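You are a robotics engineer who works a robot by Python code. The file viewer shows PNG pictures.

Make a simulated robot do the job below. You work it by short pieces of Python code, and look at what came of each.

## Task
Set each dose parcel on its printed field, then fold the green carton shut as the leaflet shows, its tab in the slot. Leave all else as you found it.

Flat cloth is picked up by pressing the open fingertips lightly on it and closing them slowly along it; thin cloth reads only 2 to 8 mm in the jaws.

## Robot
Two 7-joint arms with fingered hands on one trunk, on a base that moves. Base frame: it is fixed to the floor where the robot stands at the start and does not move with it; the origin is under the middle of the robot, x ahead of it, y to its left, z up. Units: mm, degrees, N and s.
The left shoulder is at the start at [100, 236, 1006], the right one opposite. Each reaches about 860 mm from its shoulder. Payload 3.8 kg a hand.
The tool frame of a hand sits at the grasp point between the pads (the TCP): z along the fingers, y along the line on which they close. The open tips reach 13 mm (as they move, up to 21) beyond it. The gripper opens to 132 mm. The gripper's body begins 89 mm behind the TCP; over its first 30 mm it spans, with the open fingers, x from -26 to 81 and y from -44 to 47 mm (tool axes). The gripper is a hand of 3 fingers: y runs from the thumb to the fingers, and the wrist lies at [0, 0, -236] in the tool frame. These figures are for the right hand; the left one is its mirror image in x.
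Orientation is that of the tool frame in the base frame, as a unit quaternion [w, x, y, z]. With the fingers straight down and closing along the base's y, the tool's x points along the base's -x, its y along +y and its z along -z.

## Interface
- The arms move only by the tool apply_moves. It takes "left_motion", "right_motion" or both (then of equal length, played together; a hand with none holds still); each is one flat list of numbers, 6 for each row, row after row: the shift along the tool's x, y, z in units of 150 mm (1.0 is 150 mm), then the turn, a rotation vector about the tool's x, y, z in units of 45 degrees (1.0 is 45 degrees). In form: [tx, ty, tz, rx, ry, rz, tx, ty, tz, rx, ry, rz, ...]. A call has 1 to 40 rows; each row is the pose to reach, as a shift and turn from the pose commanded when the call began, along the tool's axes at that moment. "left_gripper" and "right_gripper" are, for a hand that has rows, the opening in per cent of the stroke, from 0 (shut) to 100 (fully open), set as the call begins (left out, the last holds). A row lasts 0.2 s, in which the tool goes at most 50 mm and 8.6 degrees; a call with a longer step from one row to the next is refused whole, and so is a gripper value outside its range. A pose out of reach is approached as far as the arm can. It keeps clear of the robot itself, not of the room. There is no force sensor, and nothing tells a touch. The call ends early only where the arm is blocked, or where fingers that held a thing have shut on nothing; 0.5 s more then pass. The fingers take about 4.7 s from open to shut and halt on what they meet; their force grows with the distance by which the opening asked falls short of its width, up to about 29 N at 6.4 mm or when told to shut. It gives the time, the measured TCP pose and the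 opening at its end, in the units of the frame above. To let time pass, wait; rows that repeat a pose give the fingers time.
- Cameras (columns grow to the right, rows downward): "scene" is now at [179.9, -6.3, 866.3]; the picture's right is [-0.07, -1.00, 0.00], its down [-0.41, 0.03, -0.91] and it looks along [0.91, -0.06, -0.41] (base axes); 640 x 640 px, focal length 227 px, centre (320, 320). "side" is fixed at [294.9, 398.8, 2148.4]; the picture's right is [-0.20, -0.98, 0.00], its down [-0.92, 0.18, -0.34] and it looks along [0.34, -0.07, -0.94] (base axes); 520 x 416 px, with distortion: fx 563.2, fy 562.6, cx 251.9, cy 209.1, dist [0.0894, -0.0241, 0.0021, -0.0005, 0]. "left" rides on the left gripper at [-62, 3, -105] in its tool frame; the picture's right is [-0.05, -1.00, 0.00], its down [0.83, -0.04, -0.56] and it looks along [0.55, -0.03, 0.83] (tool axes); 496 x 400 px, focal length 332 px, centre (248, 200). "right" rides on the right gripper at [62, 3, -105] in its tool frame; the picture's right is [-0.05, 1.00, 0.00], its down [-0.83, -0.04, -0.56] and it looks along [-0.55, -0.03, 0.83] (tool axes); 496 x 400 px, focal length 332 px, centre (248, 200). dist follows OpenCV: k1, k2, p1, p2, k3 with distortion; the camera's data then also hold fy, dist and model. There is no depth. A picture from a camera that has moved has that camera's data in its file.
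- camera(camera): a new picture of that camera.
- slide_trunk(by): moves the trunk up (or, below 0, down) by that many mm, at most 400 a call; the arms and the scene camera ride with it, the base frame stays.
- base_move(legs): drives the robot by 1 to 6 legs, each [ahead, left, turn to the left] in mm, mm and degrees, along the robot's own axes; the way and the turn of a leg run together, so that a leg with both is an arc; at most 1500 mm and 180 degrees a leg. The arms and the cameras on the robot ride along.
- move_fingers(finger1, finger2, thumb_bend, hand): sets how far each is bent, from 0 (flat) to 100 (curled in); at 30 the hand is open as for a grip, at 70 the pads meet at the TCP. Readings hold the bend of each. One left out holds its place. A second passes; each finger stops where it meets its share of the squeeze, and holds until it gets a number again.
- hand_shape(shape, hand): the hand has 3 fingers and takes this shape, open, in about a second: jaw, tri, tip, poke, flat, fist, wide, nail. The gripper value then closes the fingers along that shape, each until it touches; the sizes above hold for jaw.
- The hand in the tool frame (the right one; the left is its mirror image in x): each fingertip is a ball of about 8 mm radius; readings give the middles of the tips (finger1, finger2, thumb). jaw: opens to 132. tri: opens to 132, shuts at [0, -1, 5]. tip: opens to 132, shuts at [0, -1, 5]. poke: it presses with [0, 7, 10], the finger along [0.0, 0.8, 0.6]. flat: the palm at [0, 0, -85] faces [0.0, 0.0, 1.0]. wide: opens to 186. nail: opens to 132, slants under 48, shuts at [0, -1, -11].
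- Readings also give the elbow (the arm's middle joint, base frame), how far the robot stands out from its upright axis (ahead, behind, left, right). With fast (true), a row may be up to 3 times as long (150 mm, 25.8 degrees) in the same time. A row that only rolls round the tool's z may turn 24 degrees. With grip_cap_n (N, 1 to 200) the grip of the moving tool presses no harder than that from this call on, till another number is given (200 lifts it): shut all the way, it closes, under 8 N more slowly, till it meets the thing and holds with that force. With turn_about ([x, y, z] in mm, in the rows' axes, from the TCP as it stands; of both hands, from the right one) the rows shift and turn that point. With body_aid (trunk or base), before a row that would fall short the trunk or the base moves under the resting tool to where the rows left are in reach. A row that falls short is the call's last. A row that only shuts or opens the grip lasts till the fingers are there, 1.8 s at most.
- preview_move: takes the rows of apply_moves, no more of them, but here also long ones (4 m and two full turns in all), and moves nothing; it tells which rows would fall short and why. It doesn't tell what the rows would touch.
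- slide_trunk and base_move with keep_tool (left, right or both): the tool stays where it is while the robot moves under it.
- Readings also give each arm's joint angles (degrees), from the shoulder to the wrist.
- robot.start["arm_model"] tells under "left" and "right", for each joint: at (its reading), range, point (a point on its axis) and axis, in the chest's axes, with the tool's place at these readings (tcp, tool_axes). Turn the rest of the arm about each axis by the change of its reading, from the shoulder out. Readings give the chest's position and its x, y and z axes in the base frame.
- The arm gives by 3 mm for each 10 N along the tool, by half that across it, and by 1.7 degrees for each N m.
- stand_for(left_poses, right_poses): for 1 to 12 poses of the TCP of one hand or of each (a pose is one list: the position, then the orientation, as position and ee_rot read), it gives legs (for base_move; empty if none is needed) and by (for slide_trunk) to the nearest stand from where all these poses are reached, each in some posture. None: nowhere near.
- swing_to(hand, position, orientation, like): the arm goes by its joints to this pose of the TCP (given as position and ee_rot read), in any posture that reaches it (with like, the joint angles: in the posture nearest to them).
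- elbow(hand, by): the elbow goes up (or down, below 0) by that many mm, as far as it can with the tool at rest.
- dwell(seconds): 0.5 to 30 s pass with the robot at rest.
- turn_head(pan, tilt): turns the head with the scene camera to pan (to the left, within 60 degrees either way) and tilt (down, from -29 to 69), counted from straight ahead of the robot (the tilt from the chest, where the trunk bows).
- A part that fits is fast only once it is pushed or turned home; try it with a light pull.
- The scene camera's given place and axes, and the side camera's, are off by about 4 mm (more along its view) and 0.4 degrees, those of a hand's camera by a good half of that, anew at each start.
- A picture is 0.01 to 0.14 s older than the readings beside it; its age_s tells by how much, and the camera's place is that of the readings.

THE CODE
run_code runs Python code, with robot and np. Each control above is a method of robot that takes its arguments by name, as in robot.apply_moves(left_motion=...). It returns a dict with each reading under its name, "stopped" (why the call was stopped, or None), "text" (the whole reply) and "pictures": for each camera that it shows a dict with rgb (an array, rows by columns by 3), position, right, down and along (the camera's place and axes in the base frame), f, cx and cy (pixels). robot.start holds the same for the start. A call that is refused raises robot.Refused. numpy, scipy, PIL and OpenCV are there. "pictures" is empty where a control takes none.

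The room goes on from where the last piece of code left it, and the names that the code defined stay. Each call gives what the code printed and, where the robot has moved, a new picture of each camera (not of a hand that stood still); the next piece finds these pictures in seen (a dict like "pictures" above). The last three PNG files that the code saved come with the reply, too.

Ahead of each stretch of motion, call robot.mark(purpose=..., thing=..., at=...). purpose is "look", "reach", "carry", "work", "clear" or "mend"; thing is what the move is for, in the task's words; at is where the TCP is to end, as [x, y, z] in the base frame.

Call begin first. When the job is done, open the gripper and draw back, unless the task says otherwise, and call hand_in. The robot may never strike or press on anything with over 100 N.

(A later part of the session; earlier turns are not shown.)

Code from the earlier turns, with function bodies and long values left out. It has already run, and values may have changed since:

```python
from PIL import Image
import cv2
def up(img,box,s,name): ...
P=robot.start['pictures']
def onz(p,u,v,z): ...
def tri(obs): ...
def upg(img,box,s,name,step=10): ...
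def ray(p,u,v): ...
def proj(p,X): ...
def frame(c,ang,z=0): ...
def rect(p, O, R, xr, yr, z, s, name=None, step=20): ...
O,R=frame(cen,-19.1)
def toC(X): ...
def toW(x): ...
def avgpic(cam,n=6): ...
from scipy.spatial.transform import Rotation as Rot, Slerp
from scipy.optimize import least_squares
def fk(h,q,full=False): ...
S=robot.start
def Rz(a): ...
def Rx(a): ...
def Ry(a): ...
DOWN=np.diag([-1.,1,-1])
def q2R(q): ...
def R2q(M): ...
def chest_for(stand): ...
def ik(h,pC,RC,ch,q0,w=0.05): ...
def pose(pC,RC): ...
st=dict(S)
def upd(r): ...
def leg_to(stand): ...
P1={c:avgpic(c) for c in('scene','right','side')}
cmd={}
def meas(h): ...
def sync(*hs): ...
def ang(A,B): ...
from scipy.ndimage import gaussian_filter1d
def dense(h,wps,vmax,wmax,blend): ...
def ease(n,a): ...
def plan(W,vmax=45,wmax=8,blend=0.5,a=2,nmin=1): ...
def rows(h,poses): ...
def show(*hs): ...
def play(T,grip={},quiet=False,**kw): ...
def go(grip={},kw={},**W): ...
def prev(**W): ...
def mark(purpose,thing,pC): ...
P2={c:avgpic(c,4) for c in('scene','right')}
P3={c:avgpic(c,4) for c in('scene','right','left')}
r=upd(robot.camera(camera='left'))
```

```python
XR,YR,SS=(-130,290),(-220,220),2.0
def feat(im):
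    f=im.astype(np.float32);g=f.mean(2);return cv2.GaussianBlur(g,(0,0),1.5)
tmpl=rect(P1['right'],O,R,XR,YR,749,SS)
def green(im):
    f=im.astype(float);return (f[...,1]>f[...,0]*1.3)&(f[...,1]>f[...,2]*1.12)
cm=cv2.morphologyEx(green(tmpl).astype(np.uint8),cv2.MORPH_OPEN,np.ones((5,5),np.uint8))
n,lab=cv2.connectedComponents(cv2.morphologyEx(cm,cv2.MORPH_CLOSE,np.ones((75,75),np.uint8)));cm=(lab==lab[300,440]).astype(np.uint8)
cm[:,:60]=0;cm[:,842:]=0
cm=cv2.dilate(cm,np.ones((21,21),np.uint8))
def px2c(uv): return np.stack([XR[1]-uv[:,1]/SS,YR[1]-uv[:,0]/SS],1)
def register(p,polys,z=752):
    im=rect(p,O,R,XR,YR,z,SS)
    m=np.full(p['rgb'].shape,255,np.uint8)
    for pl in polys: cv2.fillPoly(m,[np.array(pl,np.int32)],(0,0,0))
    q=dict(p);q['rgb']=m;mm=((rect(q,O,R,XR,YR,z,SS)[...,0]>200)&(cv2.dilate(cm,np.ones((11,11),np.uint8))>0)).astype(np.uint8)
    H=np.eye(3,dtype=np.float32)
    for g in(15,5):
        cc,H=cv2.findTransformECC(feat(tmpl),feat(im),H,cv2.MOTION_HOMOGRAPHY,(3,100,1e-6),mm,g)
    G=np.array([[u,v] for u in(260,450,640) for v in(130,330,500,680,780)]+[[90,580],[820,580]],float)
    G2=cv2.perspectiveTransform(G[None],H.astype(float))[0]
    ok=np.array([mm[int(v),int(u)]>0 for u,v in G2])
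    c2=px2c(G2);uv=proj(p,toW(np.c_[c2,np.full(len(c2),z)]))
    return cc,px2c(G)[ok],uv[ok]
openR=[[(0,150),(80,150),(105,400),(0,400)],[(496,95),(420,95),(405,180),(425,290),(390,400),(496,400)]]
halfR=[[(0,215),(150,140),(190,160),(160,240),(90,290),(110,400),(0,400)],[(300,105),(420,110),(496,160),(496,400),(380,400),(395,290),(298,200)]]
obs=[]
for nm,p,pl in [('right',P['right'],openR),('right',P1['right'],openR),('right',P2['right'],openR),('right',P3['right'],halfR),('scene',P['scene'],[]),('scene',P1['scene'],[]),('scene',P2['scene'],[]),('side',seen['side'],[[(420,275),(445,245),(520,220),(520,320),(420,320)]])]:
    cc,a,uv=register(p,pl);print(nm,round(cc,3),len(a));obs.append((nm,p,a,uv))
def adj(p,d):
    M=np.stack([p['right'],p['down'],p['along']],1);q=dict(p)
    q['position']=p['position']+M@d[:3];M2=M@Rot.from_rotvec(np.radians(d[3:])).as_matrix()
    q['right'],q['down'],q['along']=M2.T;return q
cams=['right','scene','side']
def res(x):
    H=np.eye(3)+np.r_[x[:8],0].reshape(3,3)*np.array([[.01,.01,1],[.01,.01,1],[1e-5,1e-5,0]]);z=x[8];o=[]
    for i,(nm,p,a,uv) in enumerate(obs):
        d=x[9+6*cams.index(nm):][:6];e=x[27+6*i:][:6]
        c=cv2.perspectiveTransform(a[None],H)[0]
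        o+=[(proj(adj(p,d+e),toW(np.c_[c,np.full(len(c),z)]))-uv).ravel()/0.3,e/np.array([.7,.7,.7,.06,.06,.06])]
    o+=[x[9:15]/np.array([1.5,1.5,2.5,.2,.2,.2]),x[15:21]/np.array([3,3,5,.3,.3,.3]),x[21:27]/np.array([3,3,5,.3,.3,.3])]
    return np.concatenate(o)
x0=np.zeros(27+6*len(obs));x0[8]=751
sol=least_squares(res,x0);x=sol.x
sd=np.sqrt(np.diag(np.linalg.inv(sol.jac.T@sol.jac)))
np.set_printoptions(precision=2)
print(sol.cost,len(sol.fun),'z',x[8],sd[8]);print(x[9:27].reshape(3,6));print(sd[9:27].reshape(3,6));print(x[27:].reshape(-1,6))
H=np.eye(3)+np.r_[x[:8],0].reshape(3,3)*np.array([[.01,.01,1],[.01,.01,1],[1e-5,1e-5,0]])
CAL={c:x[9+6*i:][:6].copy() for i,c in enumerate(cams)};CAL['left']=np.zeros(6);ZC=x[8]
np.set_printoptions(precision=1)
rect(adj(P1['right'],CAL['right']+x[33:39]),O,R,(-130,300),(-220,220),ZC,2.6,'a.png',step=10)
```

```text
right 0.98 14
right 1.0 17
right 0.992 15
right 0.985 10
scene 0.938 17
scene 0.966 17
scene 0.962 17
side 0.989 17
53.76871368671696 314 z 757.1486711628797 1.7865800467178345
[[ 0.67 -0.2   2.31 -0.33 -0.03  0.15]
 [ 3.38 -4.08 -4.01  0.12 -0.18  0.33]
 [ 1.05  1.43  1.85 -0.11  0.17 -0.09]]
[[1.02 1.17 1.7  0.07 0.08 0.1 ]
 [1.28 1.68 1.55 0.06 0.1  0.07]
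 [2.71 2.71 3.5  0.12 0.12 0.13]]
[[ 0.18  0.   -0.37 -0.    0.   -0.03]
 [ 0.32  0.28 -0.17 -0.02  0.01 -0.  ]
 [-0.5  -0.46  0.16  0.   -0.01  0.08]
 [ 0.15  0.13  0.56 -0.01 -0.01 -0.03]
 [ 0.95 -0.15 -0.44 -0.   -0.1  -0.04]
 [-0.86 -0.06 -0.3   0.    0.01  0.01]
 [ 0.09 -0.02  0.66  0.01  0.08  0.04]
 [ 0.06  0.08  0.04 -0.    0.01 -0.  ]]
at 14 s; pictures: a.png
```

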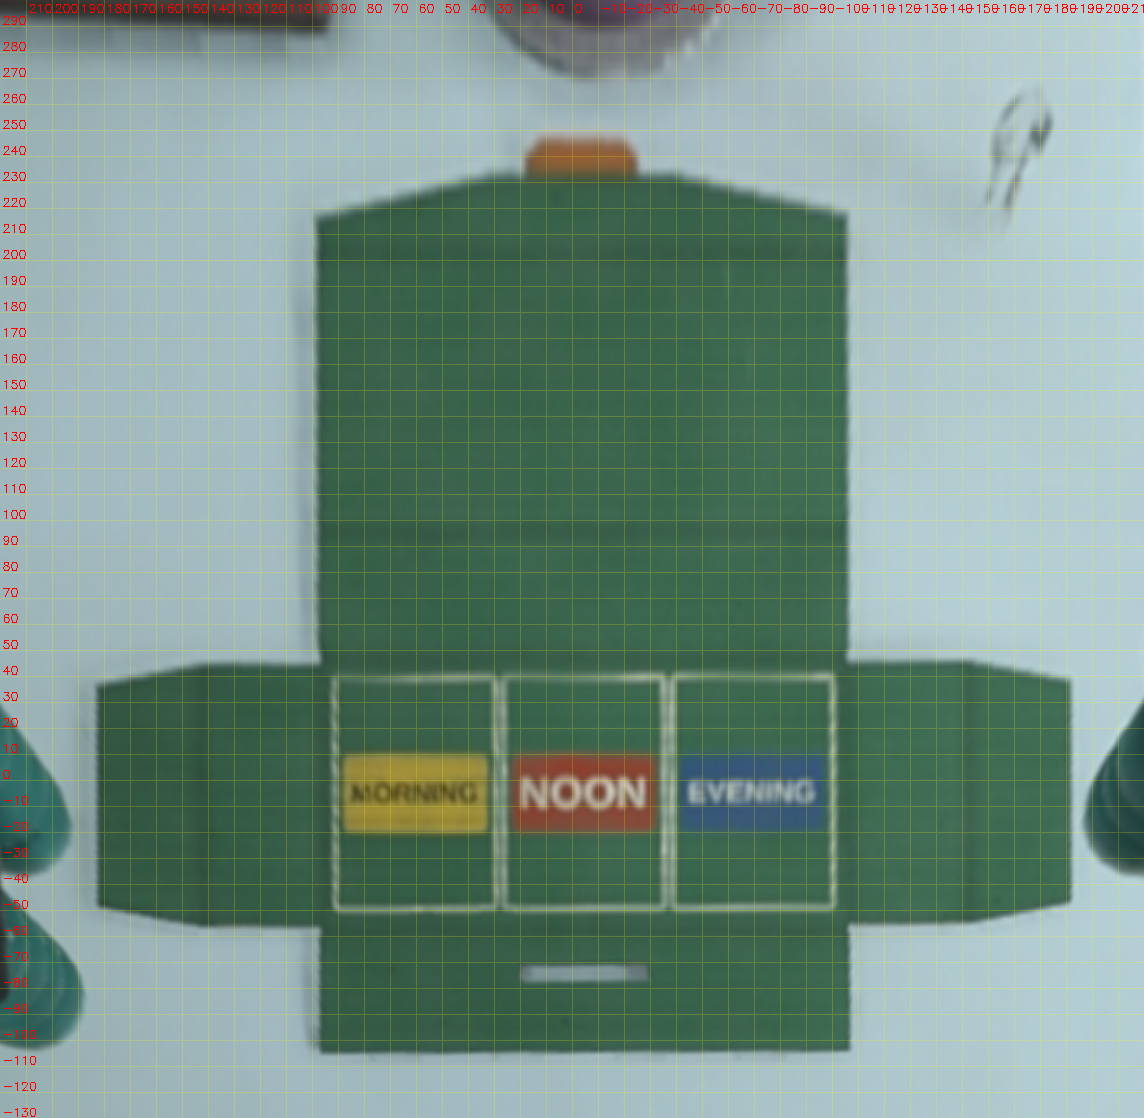

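```python
O_old,R_old=O.copy(),R.copy()
O,R=frame(toW([-5,-4.5,0]),-18.9)
def old2new(p): return toC(np.array(p,float)@R_old.T+O_old)
def leg_to(stand):
    x,y,hd=st['robot x, y, heading'];T=toW([stand[0],stand[1],0])[:2]
    th=np.radians(stand[2]-18.9-hd);d=Rz(-hd)[:2,:2]@(T-np.array([x,y]))
    if abs(th)>1e-4:
        V=np.array([[np.sin(th),-(1-np.cos(th))],[1-np.cos(th),np.sin(th)]])/th;d=np.linalg.solve(V,d)
    return [float(d[0]),float(d[1]),float(np.degrees(th))]
def pic(c,n=3): return adj(avgpic(c,n),CAL[c])
sync()
g=old2new([32,633,810]);print(g)
AP=Rz(-2.9)@DOWN
mark('reach','NOON dose parcel',[g[0],g[1],785])
r=go(left=[(g,AP)],grip={'left':63},vmax=20)
P4=pic('left')
rect(P4,O,R,(-30,100),(570,780),792,5,'a.png',step=10)
def labelquad(p,seed):
    f=p['rgb'].astype(float);m=((f.min(2)>f.max(2)*0.75)&(f.mean(2)>75)).astype(np.uint8)
    m=cv2.morphologyEx(m,cv2.MORPH_CLOSE,np.ones((9,9),np.uint8))
    n,lab=cv2.connectedComponents(m);u,v=proj(p,toW(seed))[0];k=lab[int(v),int(u)]
    vv,uu=np.nonzero(lab==k);return uu,vv
def label(p,seed,z):
    uu,vv=labelquad(p,seed);hull=cv2.convexHull(np.c_[uu,vv].astype(np.int32))[:,0]
    W=np.array([toC(onz(p,u,v,z))[:2] for u,v in hull],np.float32);return cv2.minAreaRect(W)
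for z in(786,789,792,795):
    print(z,[np.round(np.r_[a[0],a[1],a[2]],1) for a in (label(p,old2new([31,623.5,791]),z) for p in(P3['left'],P4))])
```

```text
[ 39.2 637.4 810. ]
left pos [ 38.  636.7 809.4] err [-1.3 -0.7 -0.6] ang 0.2 gap 82.1 q [90.5, 85.7, -49.9, 84.2, -88.2, 95.0, -71.5]
786 [array([ 36. , 628. ,  42.1,  23.2,   2.6]), array([ 35.7, 629.1,  42.4,  23.4,   2.5])]
789 [array([ 37.5, 628.3,  41.2,  22.7,   2.6]), array([ 37.2, 629.3,  41.4,  22.8,   2.5])]
792 [array([ 39. , 628.6,  40.4,  22.3,   2.6]), array([ 38.8, 629.5,  40.4,  22.3,   2.5])]
795 [array([ 40.5, 628.9,  39.6,  21.8,   2.6]), array([ 40.3, 629.7,  39.4,  21.7,   2.5])]
at 15 s; pictures: scene, left, side, a.png
```

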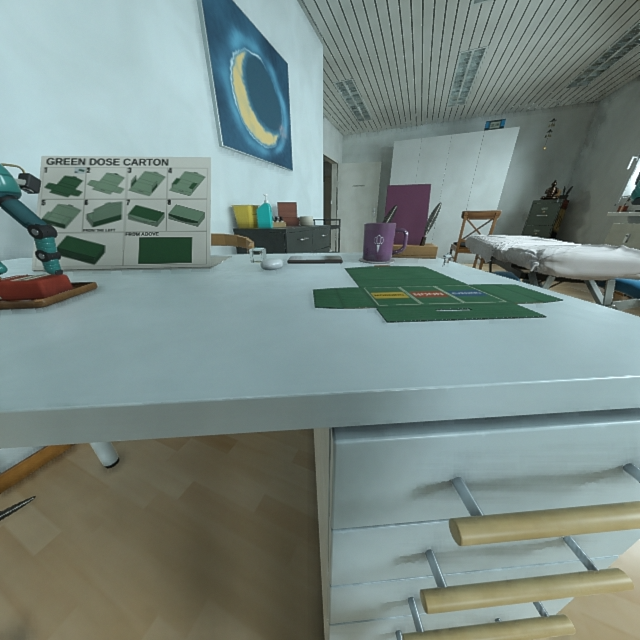

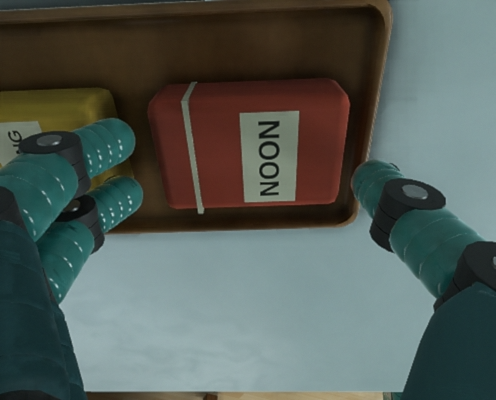

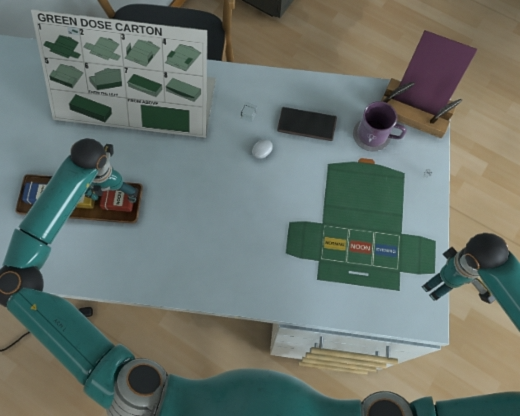

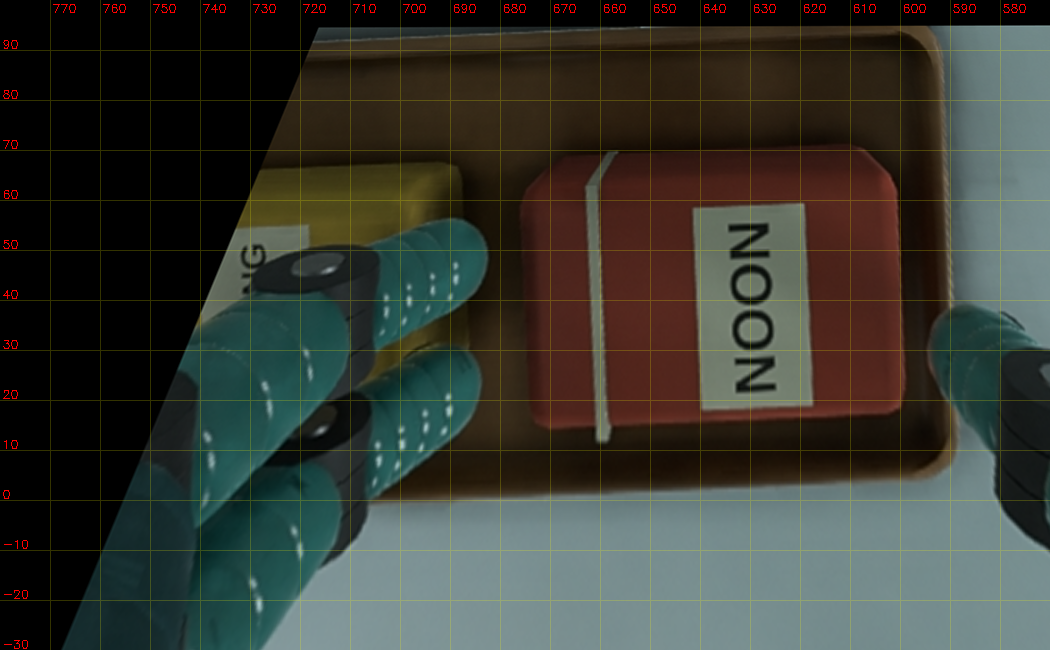

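```python
def overlay(p,h,name,s=2.4,box=None,tips=None):
    im=cv2.resize(p['rgb'],None,fx=s,fy=s,interpolation=cv2.INTER_CUBIC);pp,A=meas(h)
    for t in tips or st[h+'_fingertips']:
        c=toW(pp+A@np.array(t));d=c-p['position'];d/=np.linalg.norm(d);a=np.cross(d,[0.3,0.2,1]);a/=np.linalg.norm(a);b=np.cross(d,a)
        uv=proj(p,[c+8*(np.cos(k)*a+np.sin(k)*b) for k in np.linspace(0,6.283,40)])
        cv2.polylines(im,[((uv+0.5)*s).astype(np.int32)],True,(255,255,0),1)
    Image.fromarray(im).save(name)
overlay(P3['right'],'right','b.png')
g=np.array([39.5,635.8,784])
r=go(left=[(g,AP)],vmax=12)
r=play({'left':[cmd['left']]},grip={'left':45},grip_cap_n=10)
P5=pic('left');overlay(P5,'left','a.png')
print(st['left_fingertips'],label(P5,[39,629,792],792))
```

```text
left pos [ 37.6 636.9 784.2] err [-1.9  1.1  0.2] ang 0.3 gap 82.7 q [87.8, 85.2, -50.4, 84.7, -89.0, 91.8, -71.3]
left pos [ 37.5 637.  784.1] err [-2.   1.2  0.1] ang 0.2 gap 73.7 q [87.8, 85.2, -50.4, 84.7, -88.9, 91.8, -71.3]
[[-12.4, 46.3, 4.7], [11.9, 45.1, 5.2], [0.4, -44.8, 3.7]] ((39.000953674316406, 630.584228515625), (40.75580978393555, 22.440834045410156), 1.7699815034866333)
at 17 s; pictures: scene, left, side, b.png, a.png
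```

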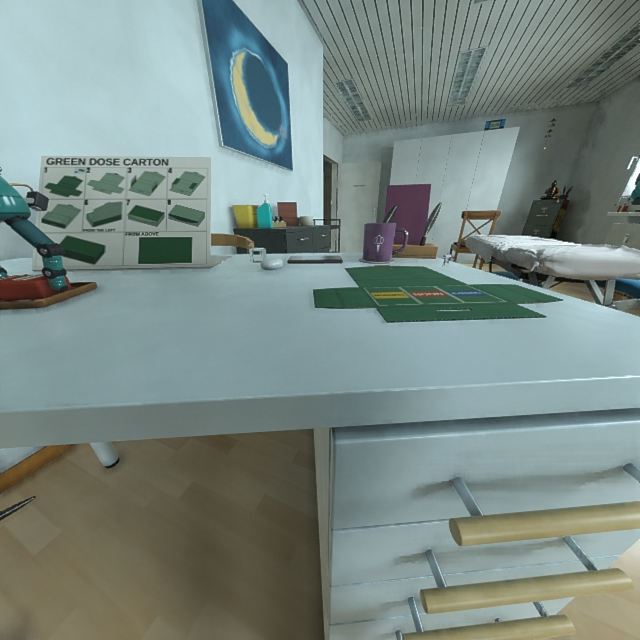

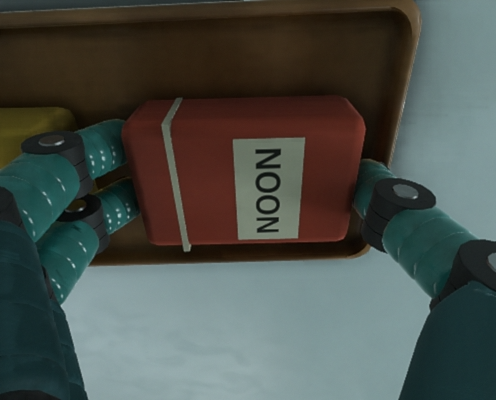

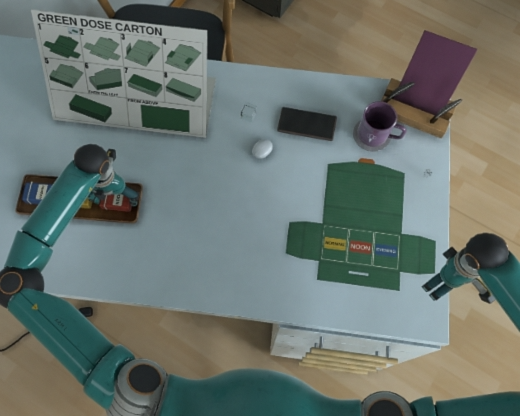

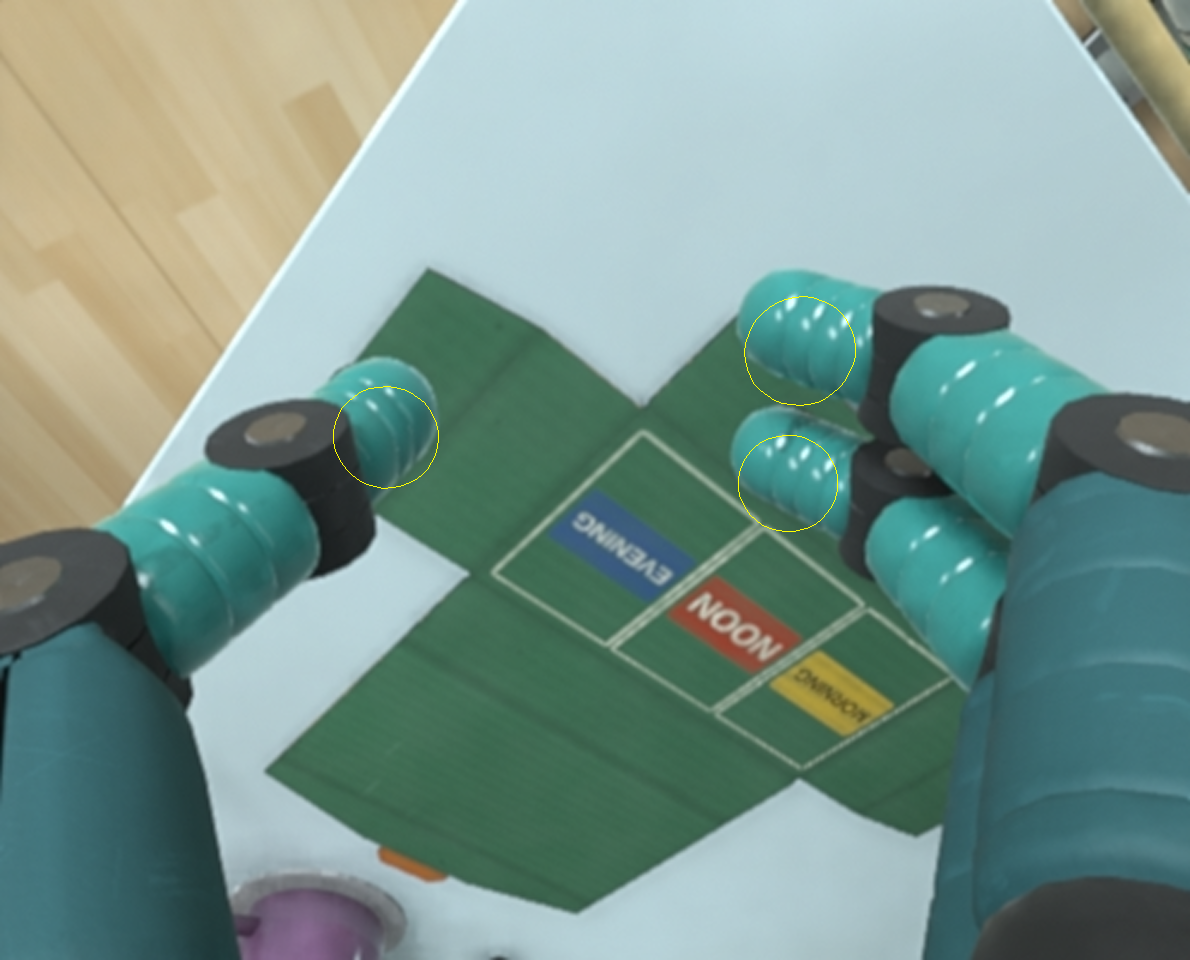

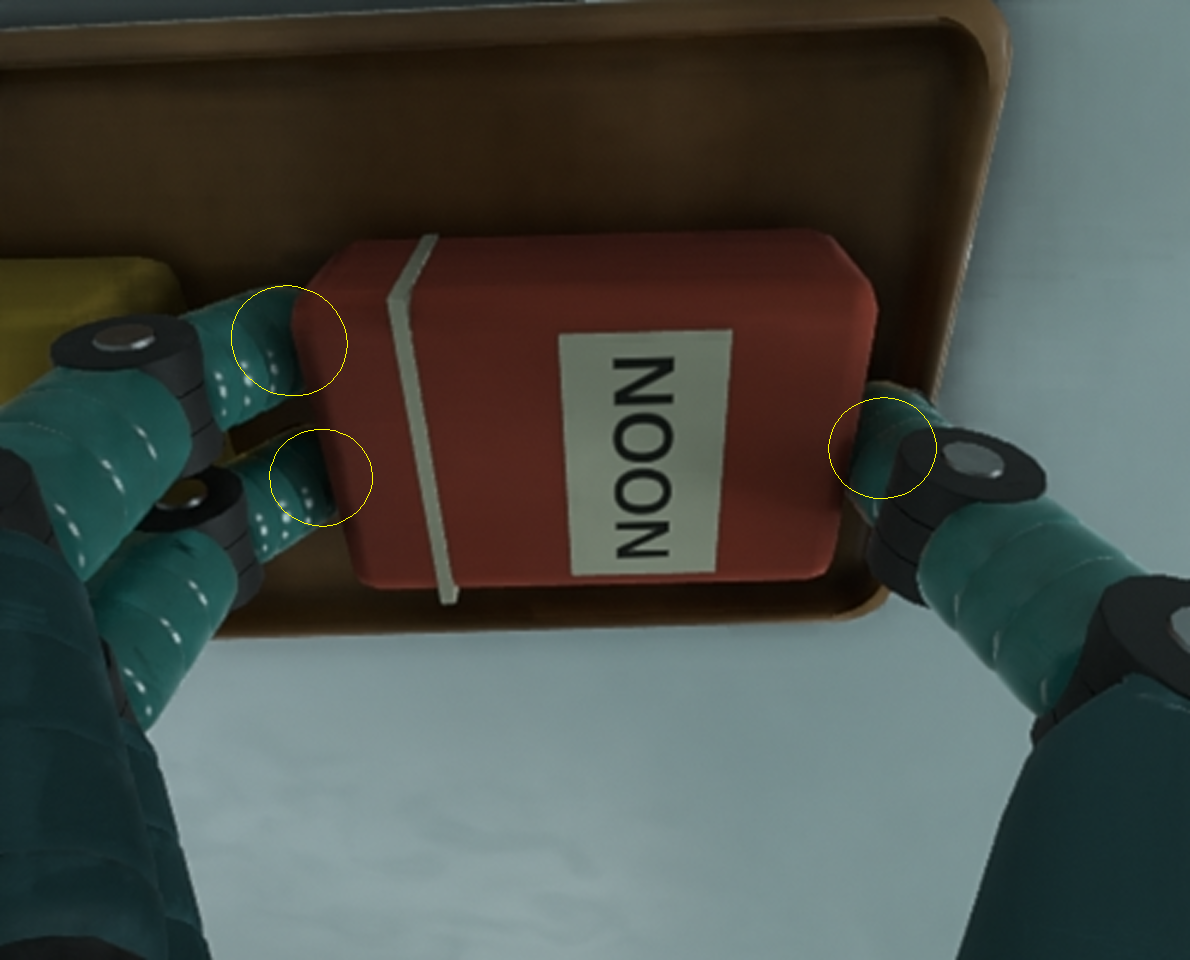

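```python
AQ=Rz(89.2)@DOWN
w=[((39,636,835),AP),((0,0,835),AQ),((1,0,800),AQ)]
t=prev(left=w)
if 'every row is in reach' in t:
    mark('carry','NOON dose parcel',[0,0,783])
    r=go(left=w)
    P6=pic('left');P6r=pic('right')
    rect(P6,O,R,(-110,110),(-130,70),756,4.5,'a.png',step=10)
    print(label(P6,[8,0,808],meas('left')[0][2]+8))
```

```text
19 every row is in reach
left fingertips at the last pose, as now bent (base frame): [[592.0, 72.0, 794.0], [585.0, 48.0, 794.0], [674.0, 29.0, 796.0]]
left pos [ -1.5  -1.  798.6] err [-2.5 -1.  -1.4] ang 0.3 gap 73.8 q [128.0, -2.1, -67.9, 37.3, -95.9, 93.8, 65.0]
((-0.9376678466796875, -11.557945251464844), (62.337486267089844, 65.1890640258789), 1.7794301509857178)
at 21 s; pictures: scene, left, side, a.png
```

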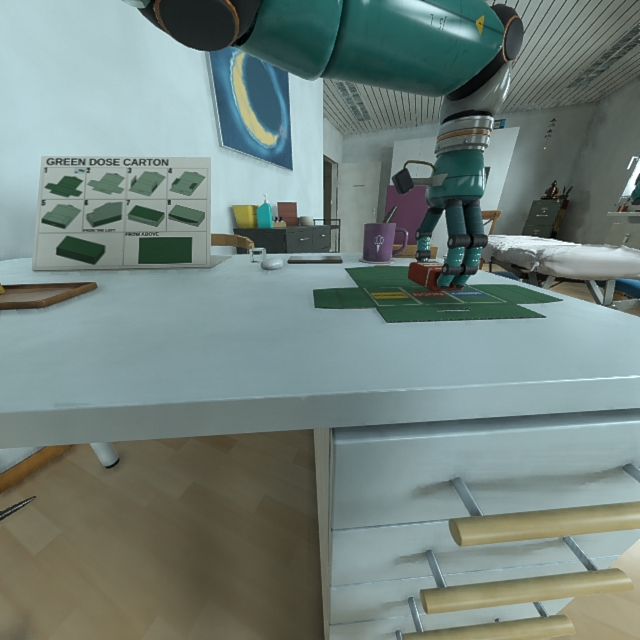

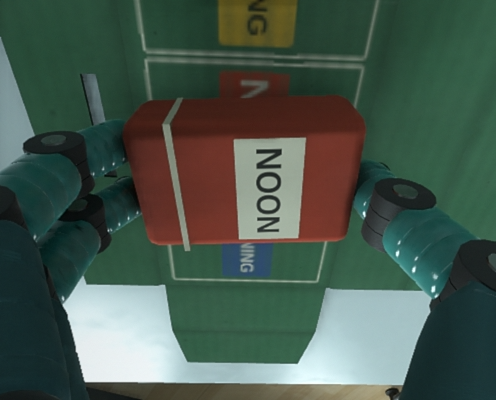

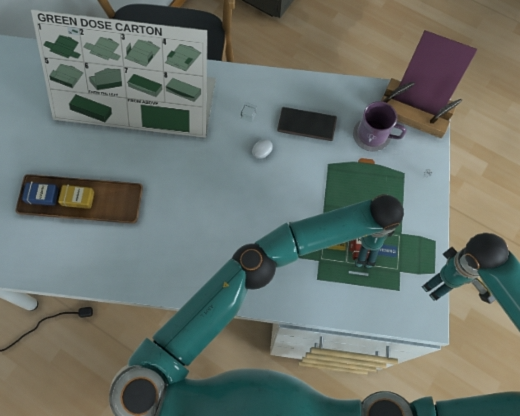

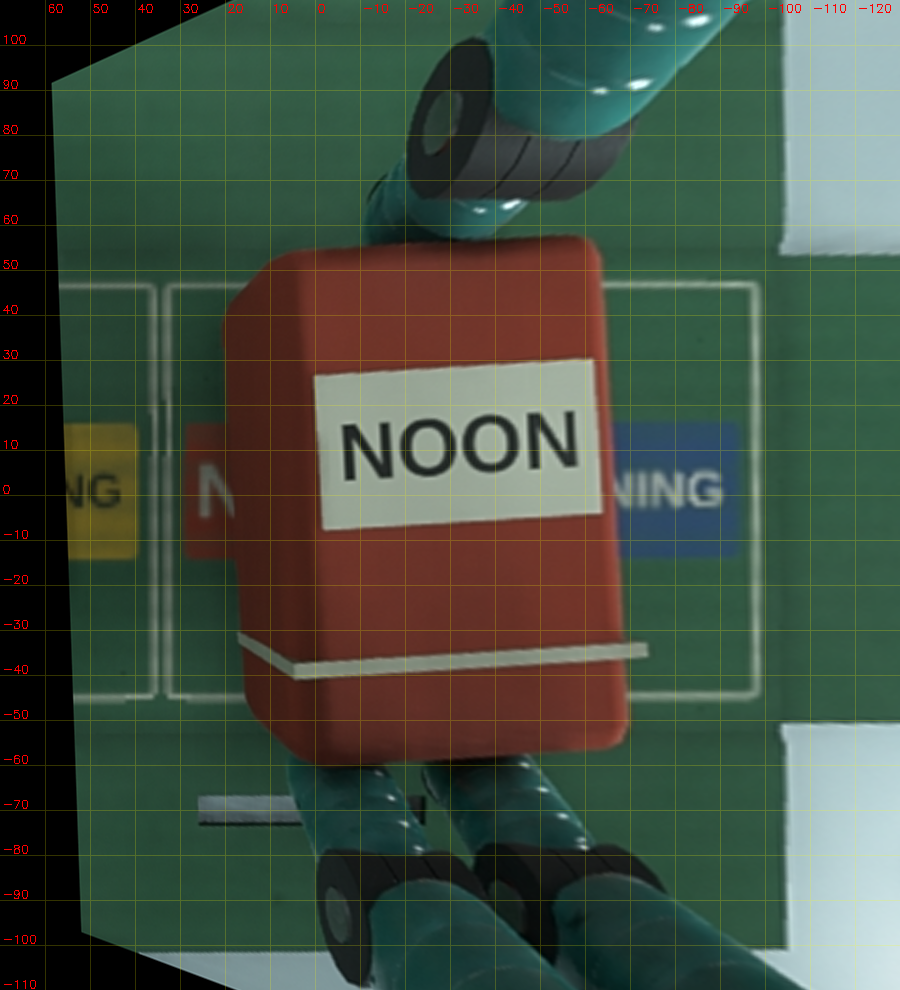

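```python
r=go(left=[((4.3,0.8,784),Rz(85.8)@DOWN)],vmax=8)
P7=pic('left');P7r=pic('right')
print(np.abs(P7['rgb'][135:245,230:310].astype(int)-P6['rgb'][135:245,230:310]).mean())
upg(P7r['rgb'],(200,150,420,350),5,'a.png')
upg(pic('scene')['rgb'],(380,240,500,320),9,'b.png')
```

```text
left pos [  1.8   2.7 782.6] err [-2.5  1.9 -1.4] ang 0.1 gap 73.8 q [126.5, -2.0, -68.7, 37.5, -96.3, 92.6, 61.4]
14.376477272727273
at 22 s; pictures: scene, left, side, a.png, b.png
```

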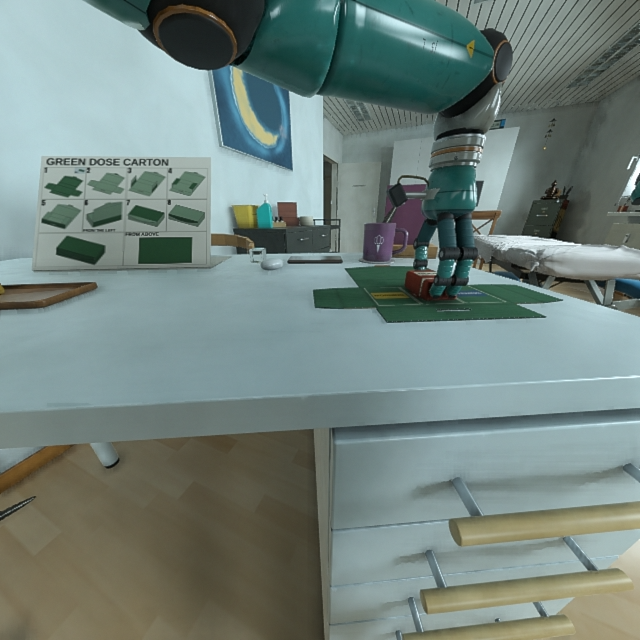

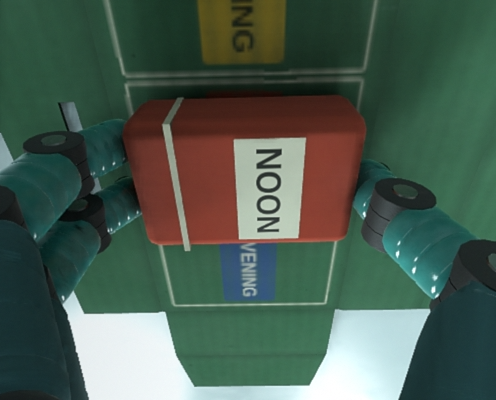

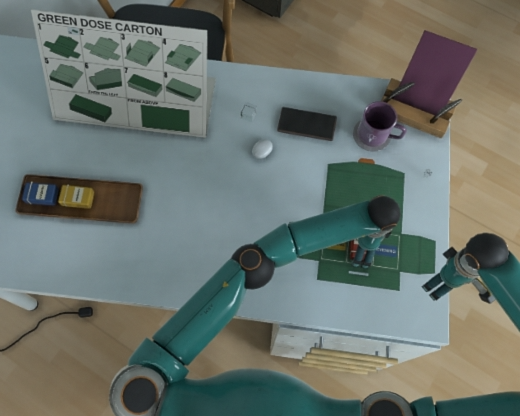

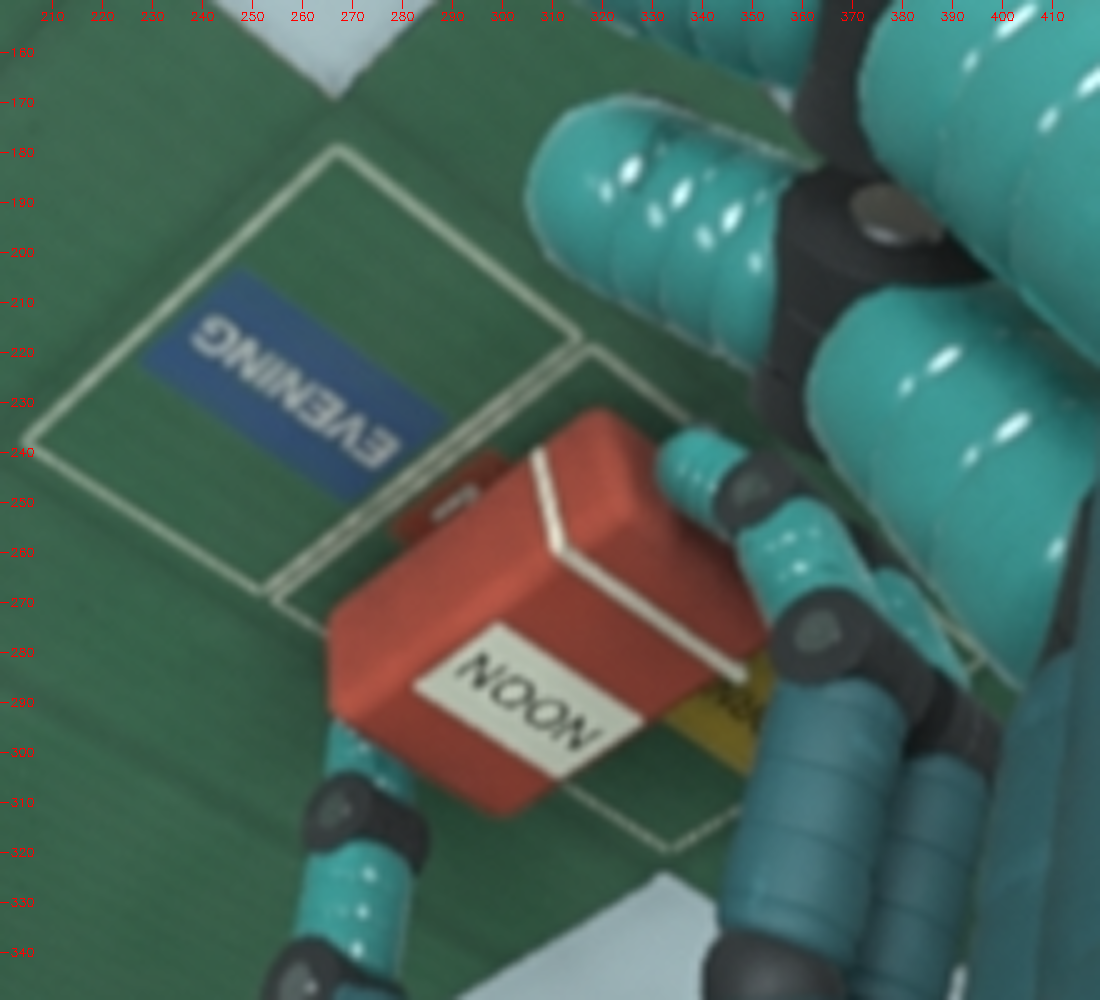

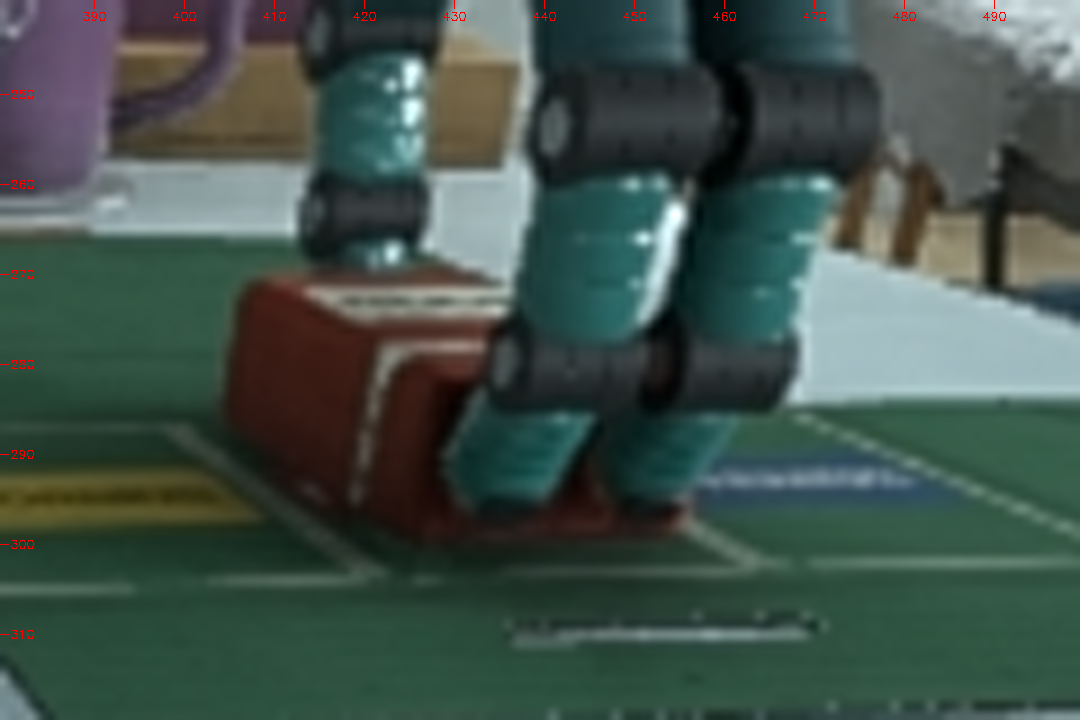

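```python
r=go(left=[((4.3,-0.5,782),Rz(85.8)@DOWN)],vmax=8)
Pa=pic('left')
mark('clear','NOON dose parcel',[2,0,835])
r=play({'left':[cmd['left']]},grip={'left':63})
Pb=pic('left')
def lab2(p,box=(225,125,320,255)):
    f=p['rgb'][box[1]:box[3],box[0]:box[2]].astype(float);m=((f.min(2)>f.max(2)*0.72)&(f.mean(2)>75)).astype(np.uint8)
    c=max(cv2.findContours(m,cv2.RETR_EXTERNAL,cv2.CHAIN_APPROX_NONE)[0],key=cv2.contourArea);M=cv2.moments(c);return round(M['m10']/M['m00']+box[0],1),round(M['m01']/M['m00']+box[1],1),round(M['m00']**.5,2)
print(lab2(P7),lab2(Pa),lab2(Pb))
AP=Rz(2.5)@DOWN
gy=np.array([39-4.3,635.8+98.6,810])
mark('reach','MORNING dose parcel',[gy[0],gy[1],784])
r=go(left=[((4,0,840),Rz(85.8)@DOWN),((gy[0],gy[1],840),AP),(gy,AP)])
P8=pic('left');rect(P8,O,R,(-30,100),(670,880),792,5,'a.png',step=10)
```

```text
left pos [  1.5   0.9 782.1] err [-2.8  1.4  0.1] ang 0.1 gap 73.8 q [126.6, -2.6, -68.7, 36.3, -96.3, 92.4, 60.9]
left pos [  1.5   0.9 782.1] err [-2.8  1.4  0.1] ang 0.1 gap 82.1 q [126.6, -2.6, -68.7, 36.4, -96.3, 92.4, 61.0]
(268.8, 186.4, 80.58) (268.8, 186.4, 80.63) (269.0, 185.9, 80.59)
left pos [ 34.8 736.8 810.5] err [0.1 2.4 0.5] ang 0.3 gap 82.8 q [92.8, 90.4, -57.4, 70.1, -84.6, 91.4, -84.0]
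at 29 s; pictures: scene, left, side, a.png
```

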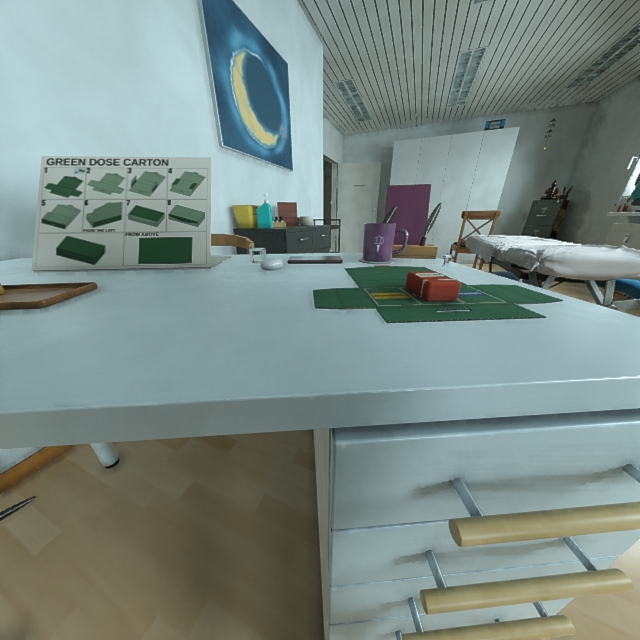

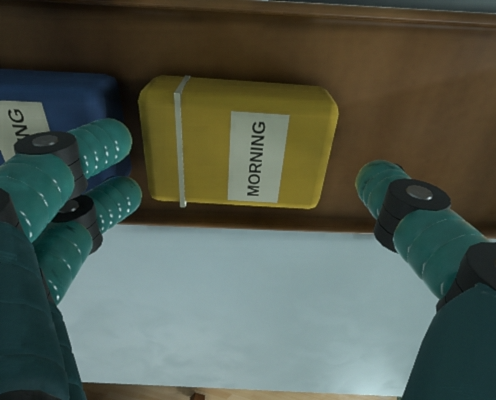

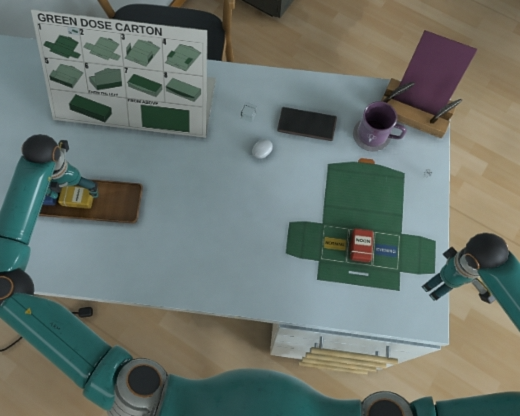

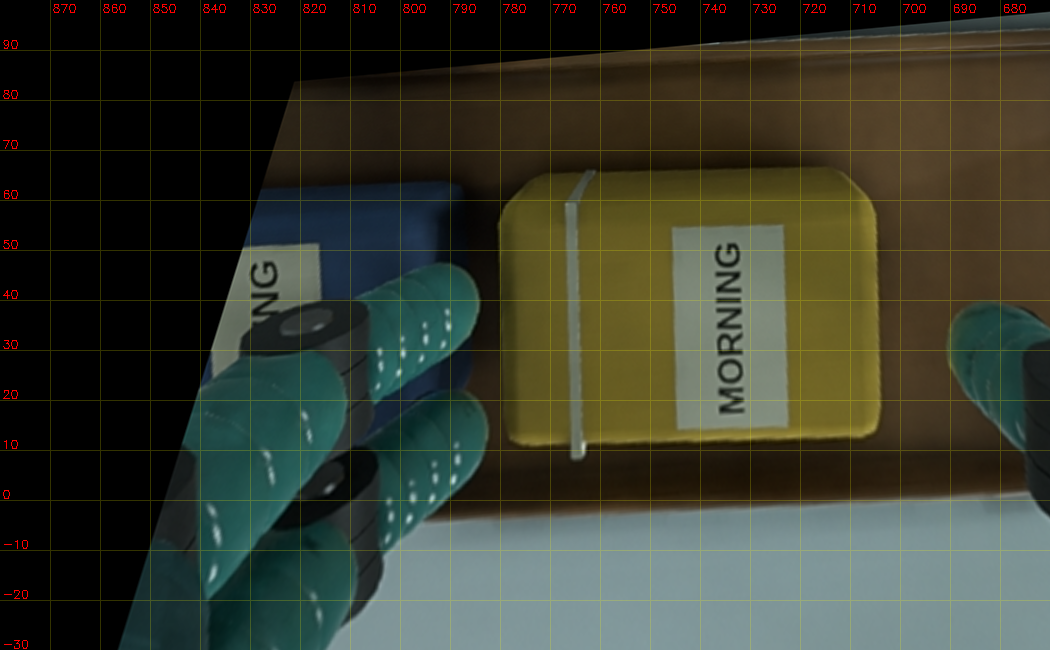

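```python
AP=Rz(1.3)@DOWN
r=go(left=[((gy[0]-0.5,gy[1]+0.5,797),AP),((gy[0]-0.5,gy[1]-7.5,784.5),AP)],vmax=9,blend=0.2)
r=play({'left':[cmd['left']]},grip={'left':45})
P9=pic('left');rect(P9,O,R,(-30,100),(670,880),792,5,'a.png',step=10)
print(label(P9,[35,722,792],792))
```

```text
left pos [ 32.6 727.1 785.7] err [-1.6  0.2  1.2] ang 0.3 gap 82.9 q [90.0, 90.0, -57.8, 72.5, -84.6, 88.0, -83.0]
left pos [ 32.6 727.1 785.9] err [-1.6  0.2  1.4] ang 0.1 gap 73.4 q [90.0, 90.0, -57.8, 72.4, -84.5, 88.0, -83.1]
((33.529319763183594, 719.715576171875), (40.67803955078125, 22.362144470214844), 2.0036113262176514)
at 31 s; pictures: scene, left, side, a.png
```

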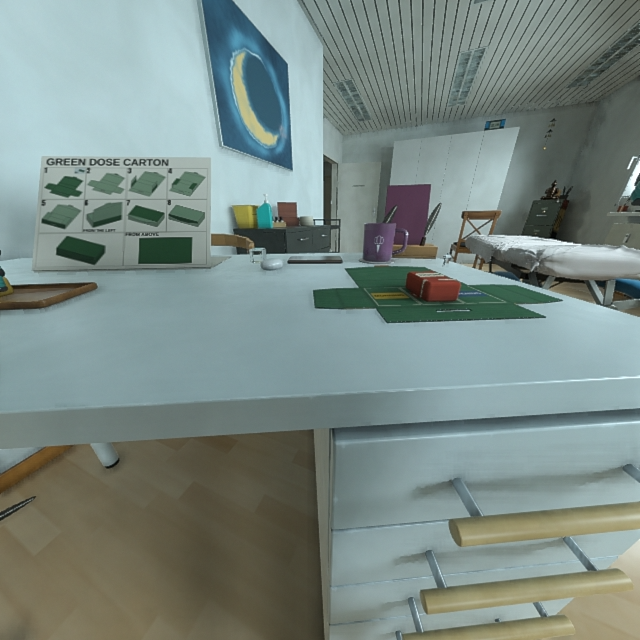

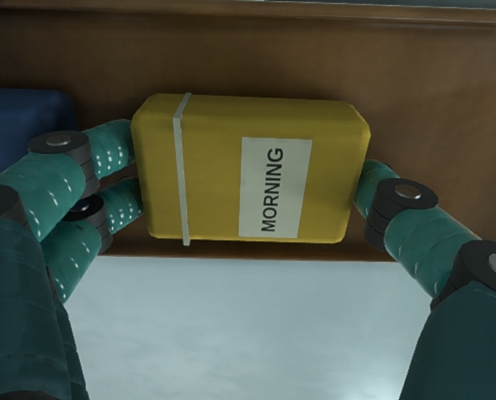

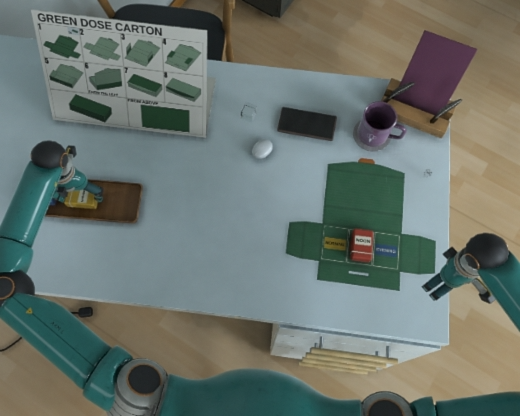

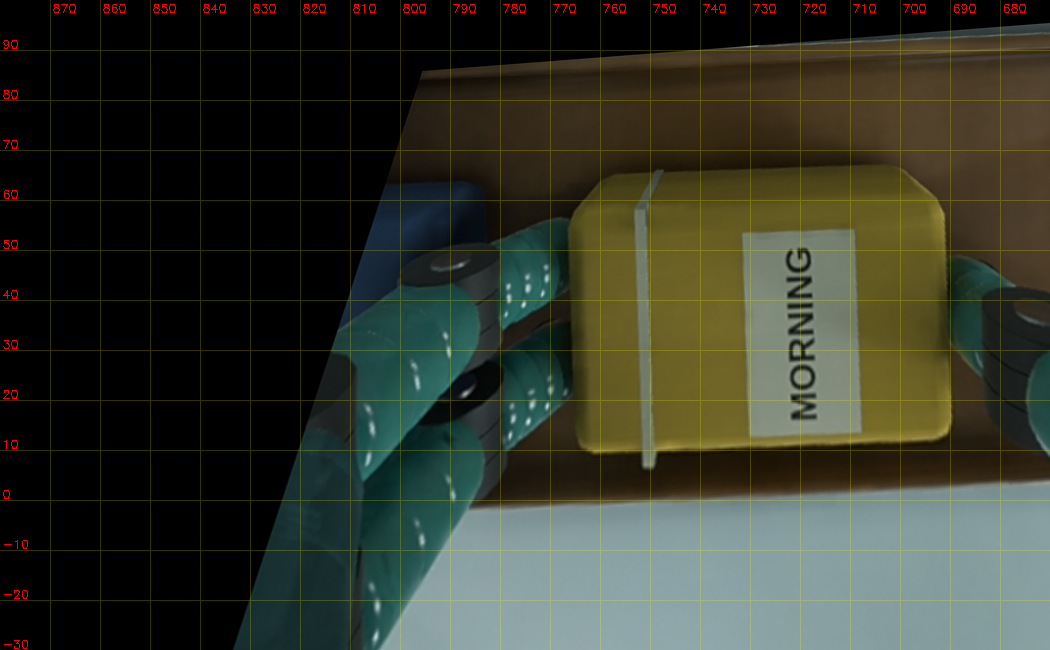

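```python
AQ=Rz(-90.4)@DOWN
p0=cmd['left'][0]
w=[((p0[0],p0[1],835),AP),((2,66,835),AQ),((3,65,797),AQ)]
t=prev(left=w)
if 'every row is in reach' in t:
    mark('carry','MORNING dose parcel',[0,65,783])
    r=go(left=w)
    P10=pic('left')
    rect(P10,O,R,(-110,110),(-30,210),757,4.5,'a.png',step=10)
    rect(P10,O,R,(-70,70),(0,130),meas('left')[0][2]+7,5,'b.png',step=10)
```

```text
19 every row is in reach
left fingertips at the last pose, as now bent (base frame): [[693.0, 79.0, 792.0], [701.0, 102.0, 792.0], [612.0, 120.0, 792.0]]
left pos [  0.1  66.3 796.3] err [-2.9  1.3 -0.7] ang 0.5 gap 72.7 q [122.4, 14.0, -69.1, 62.9, -94.7, 94.7, -106.1]
at 36 s; pictures: scene, left, side, a.png, b.png
```

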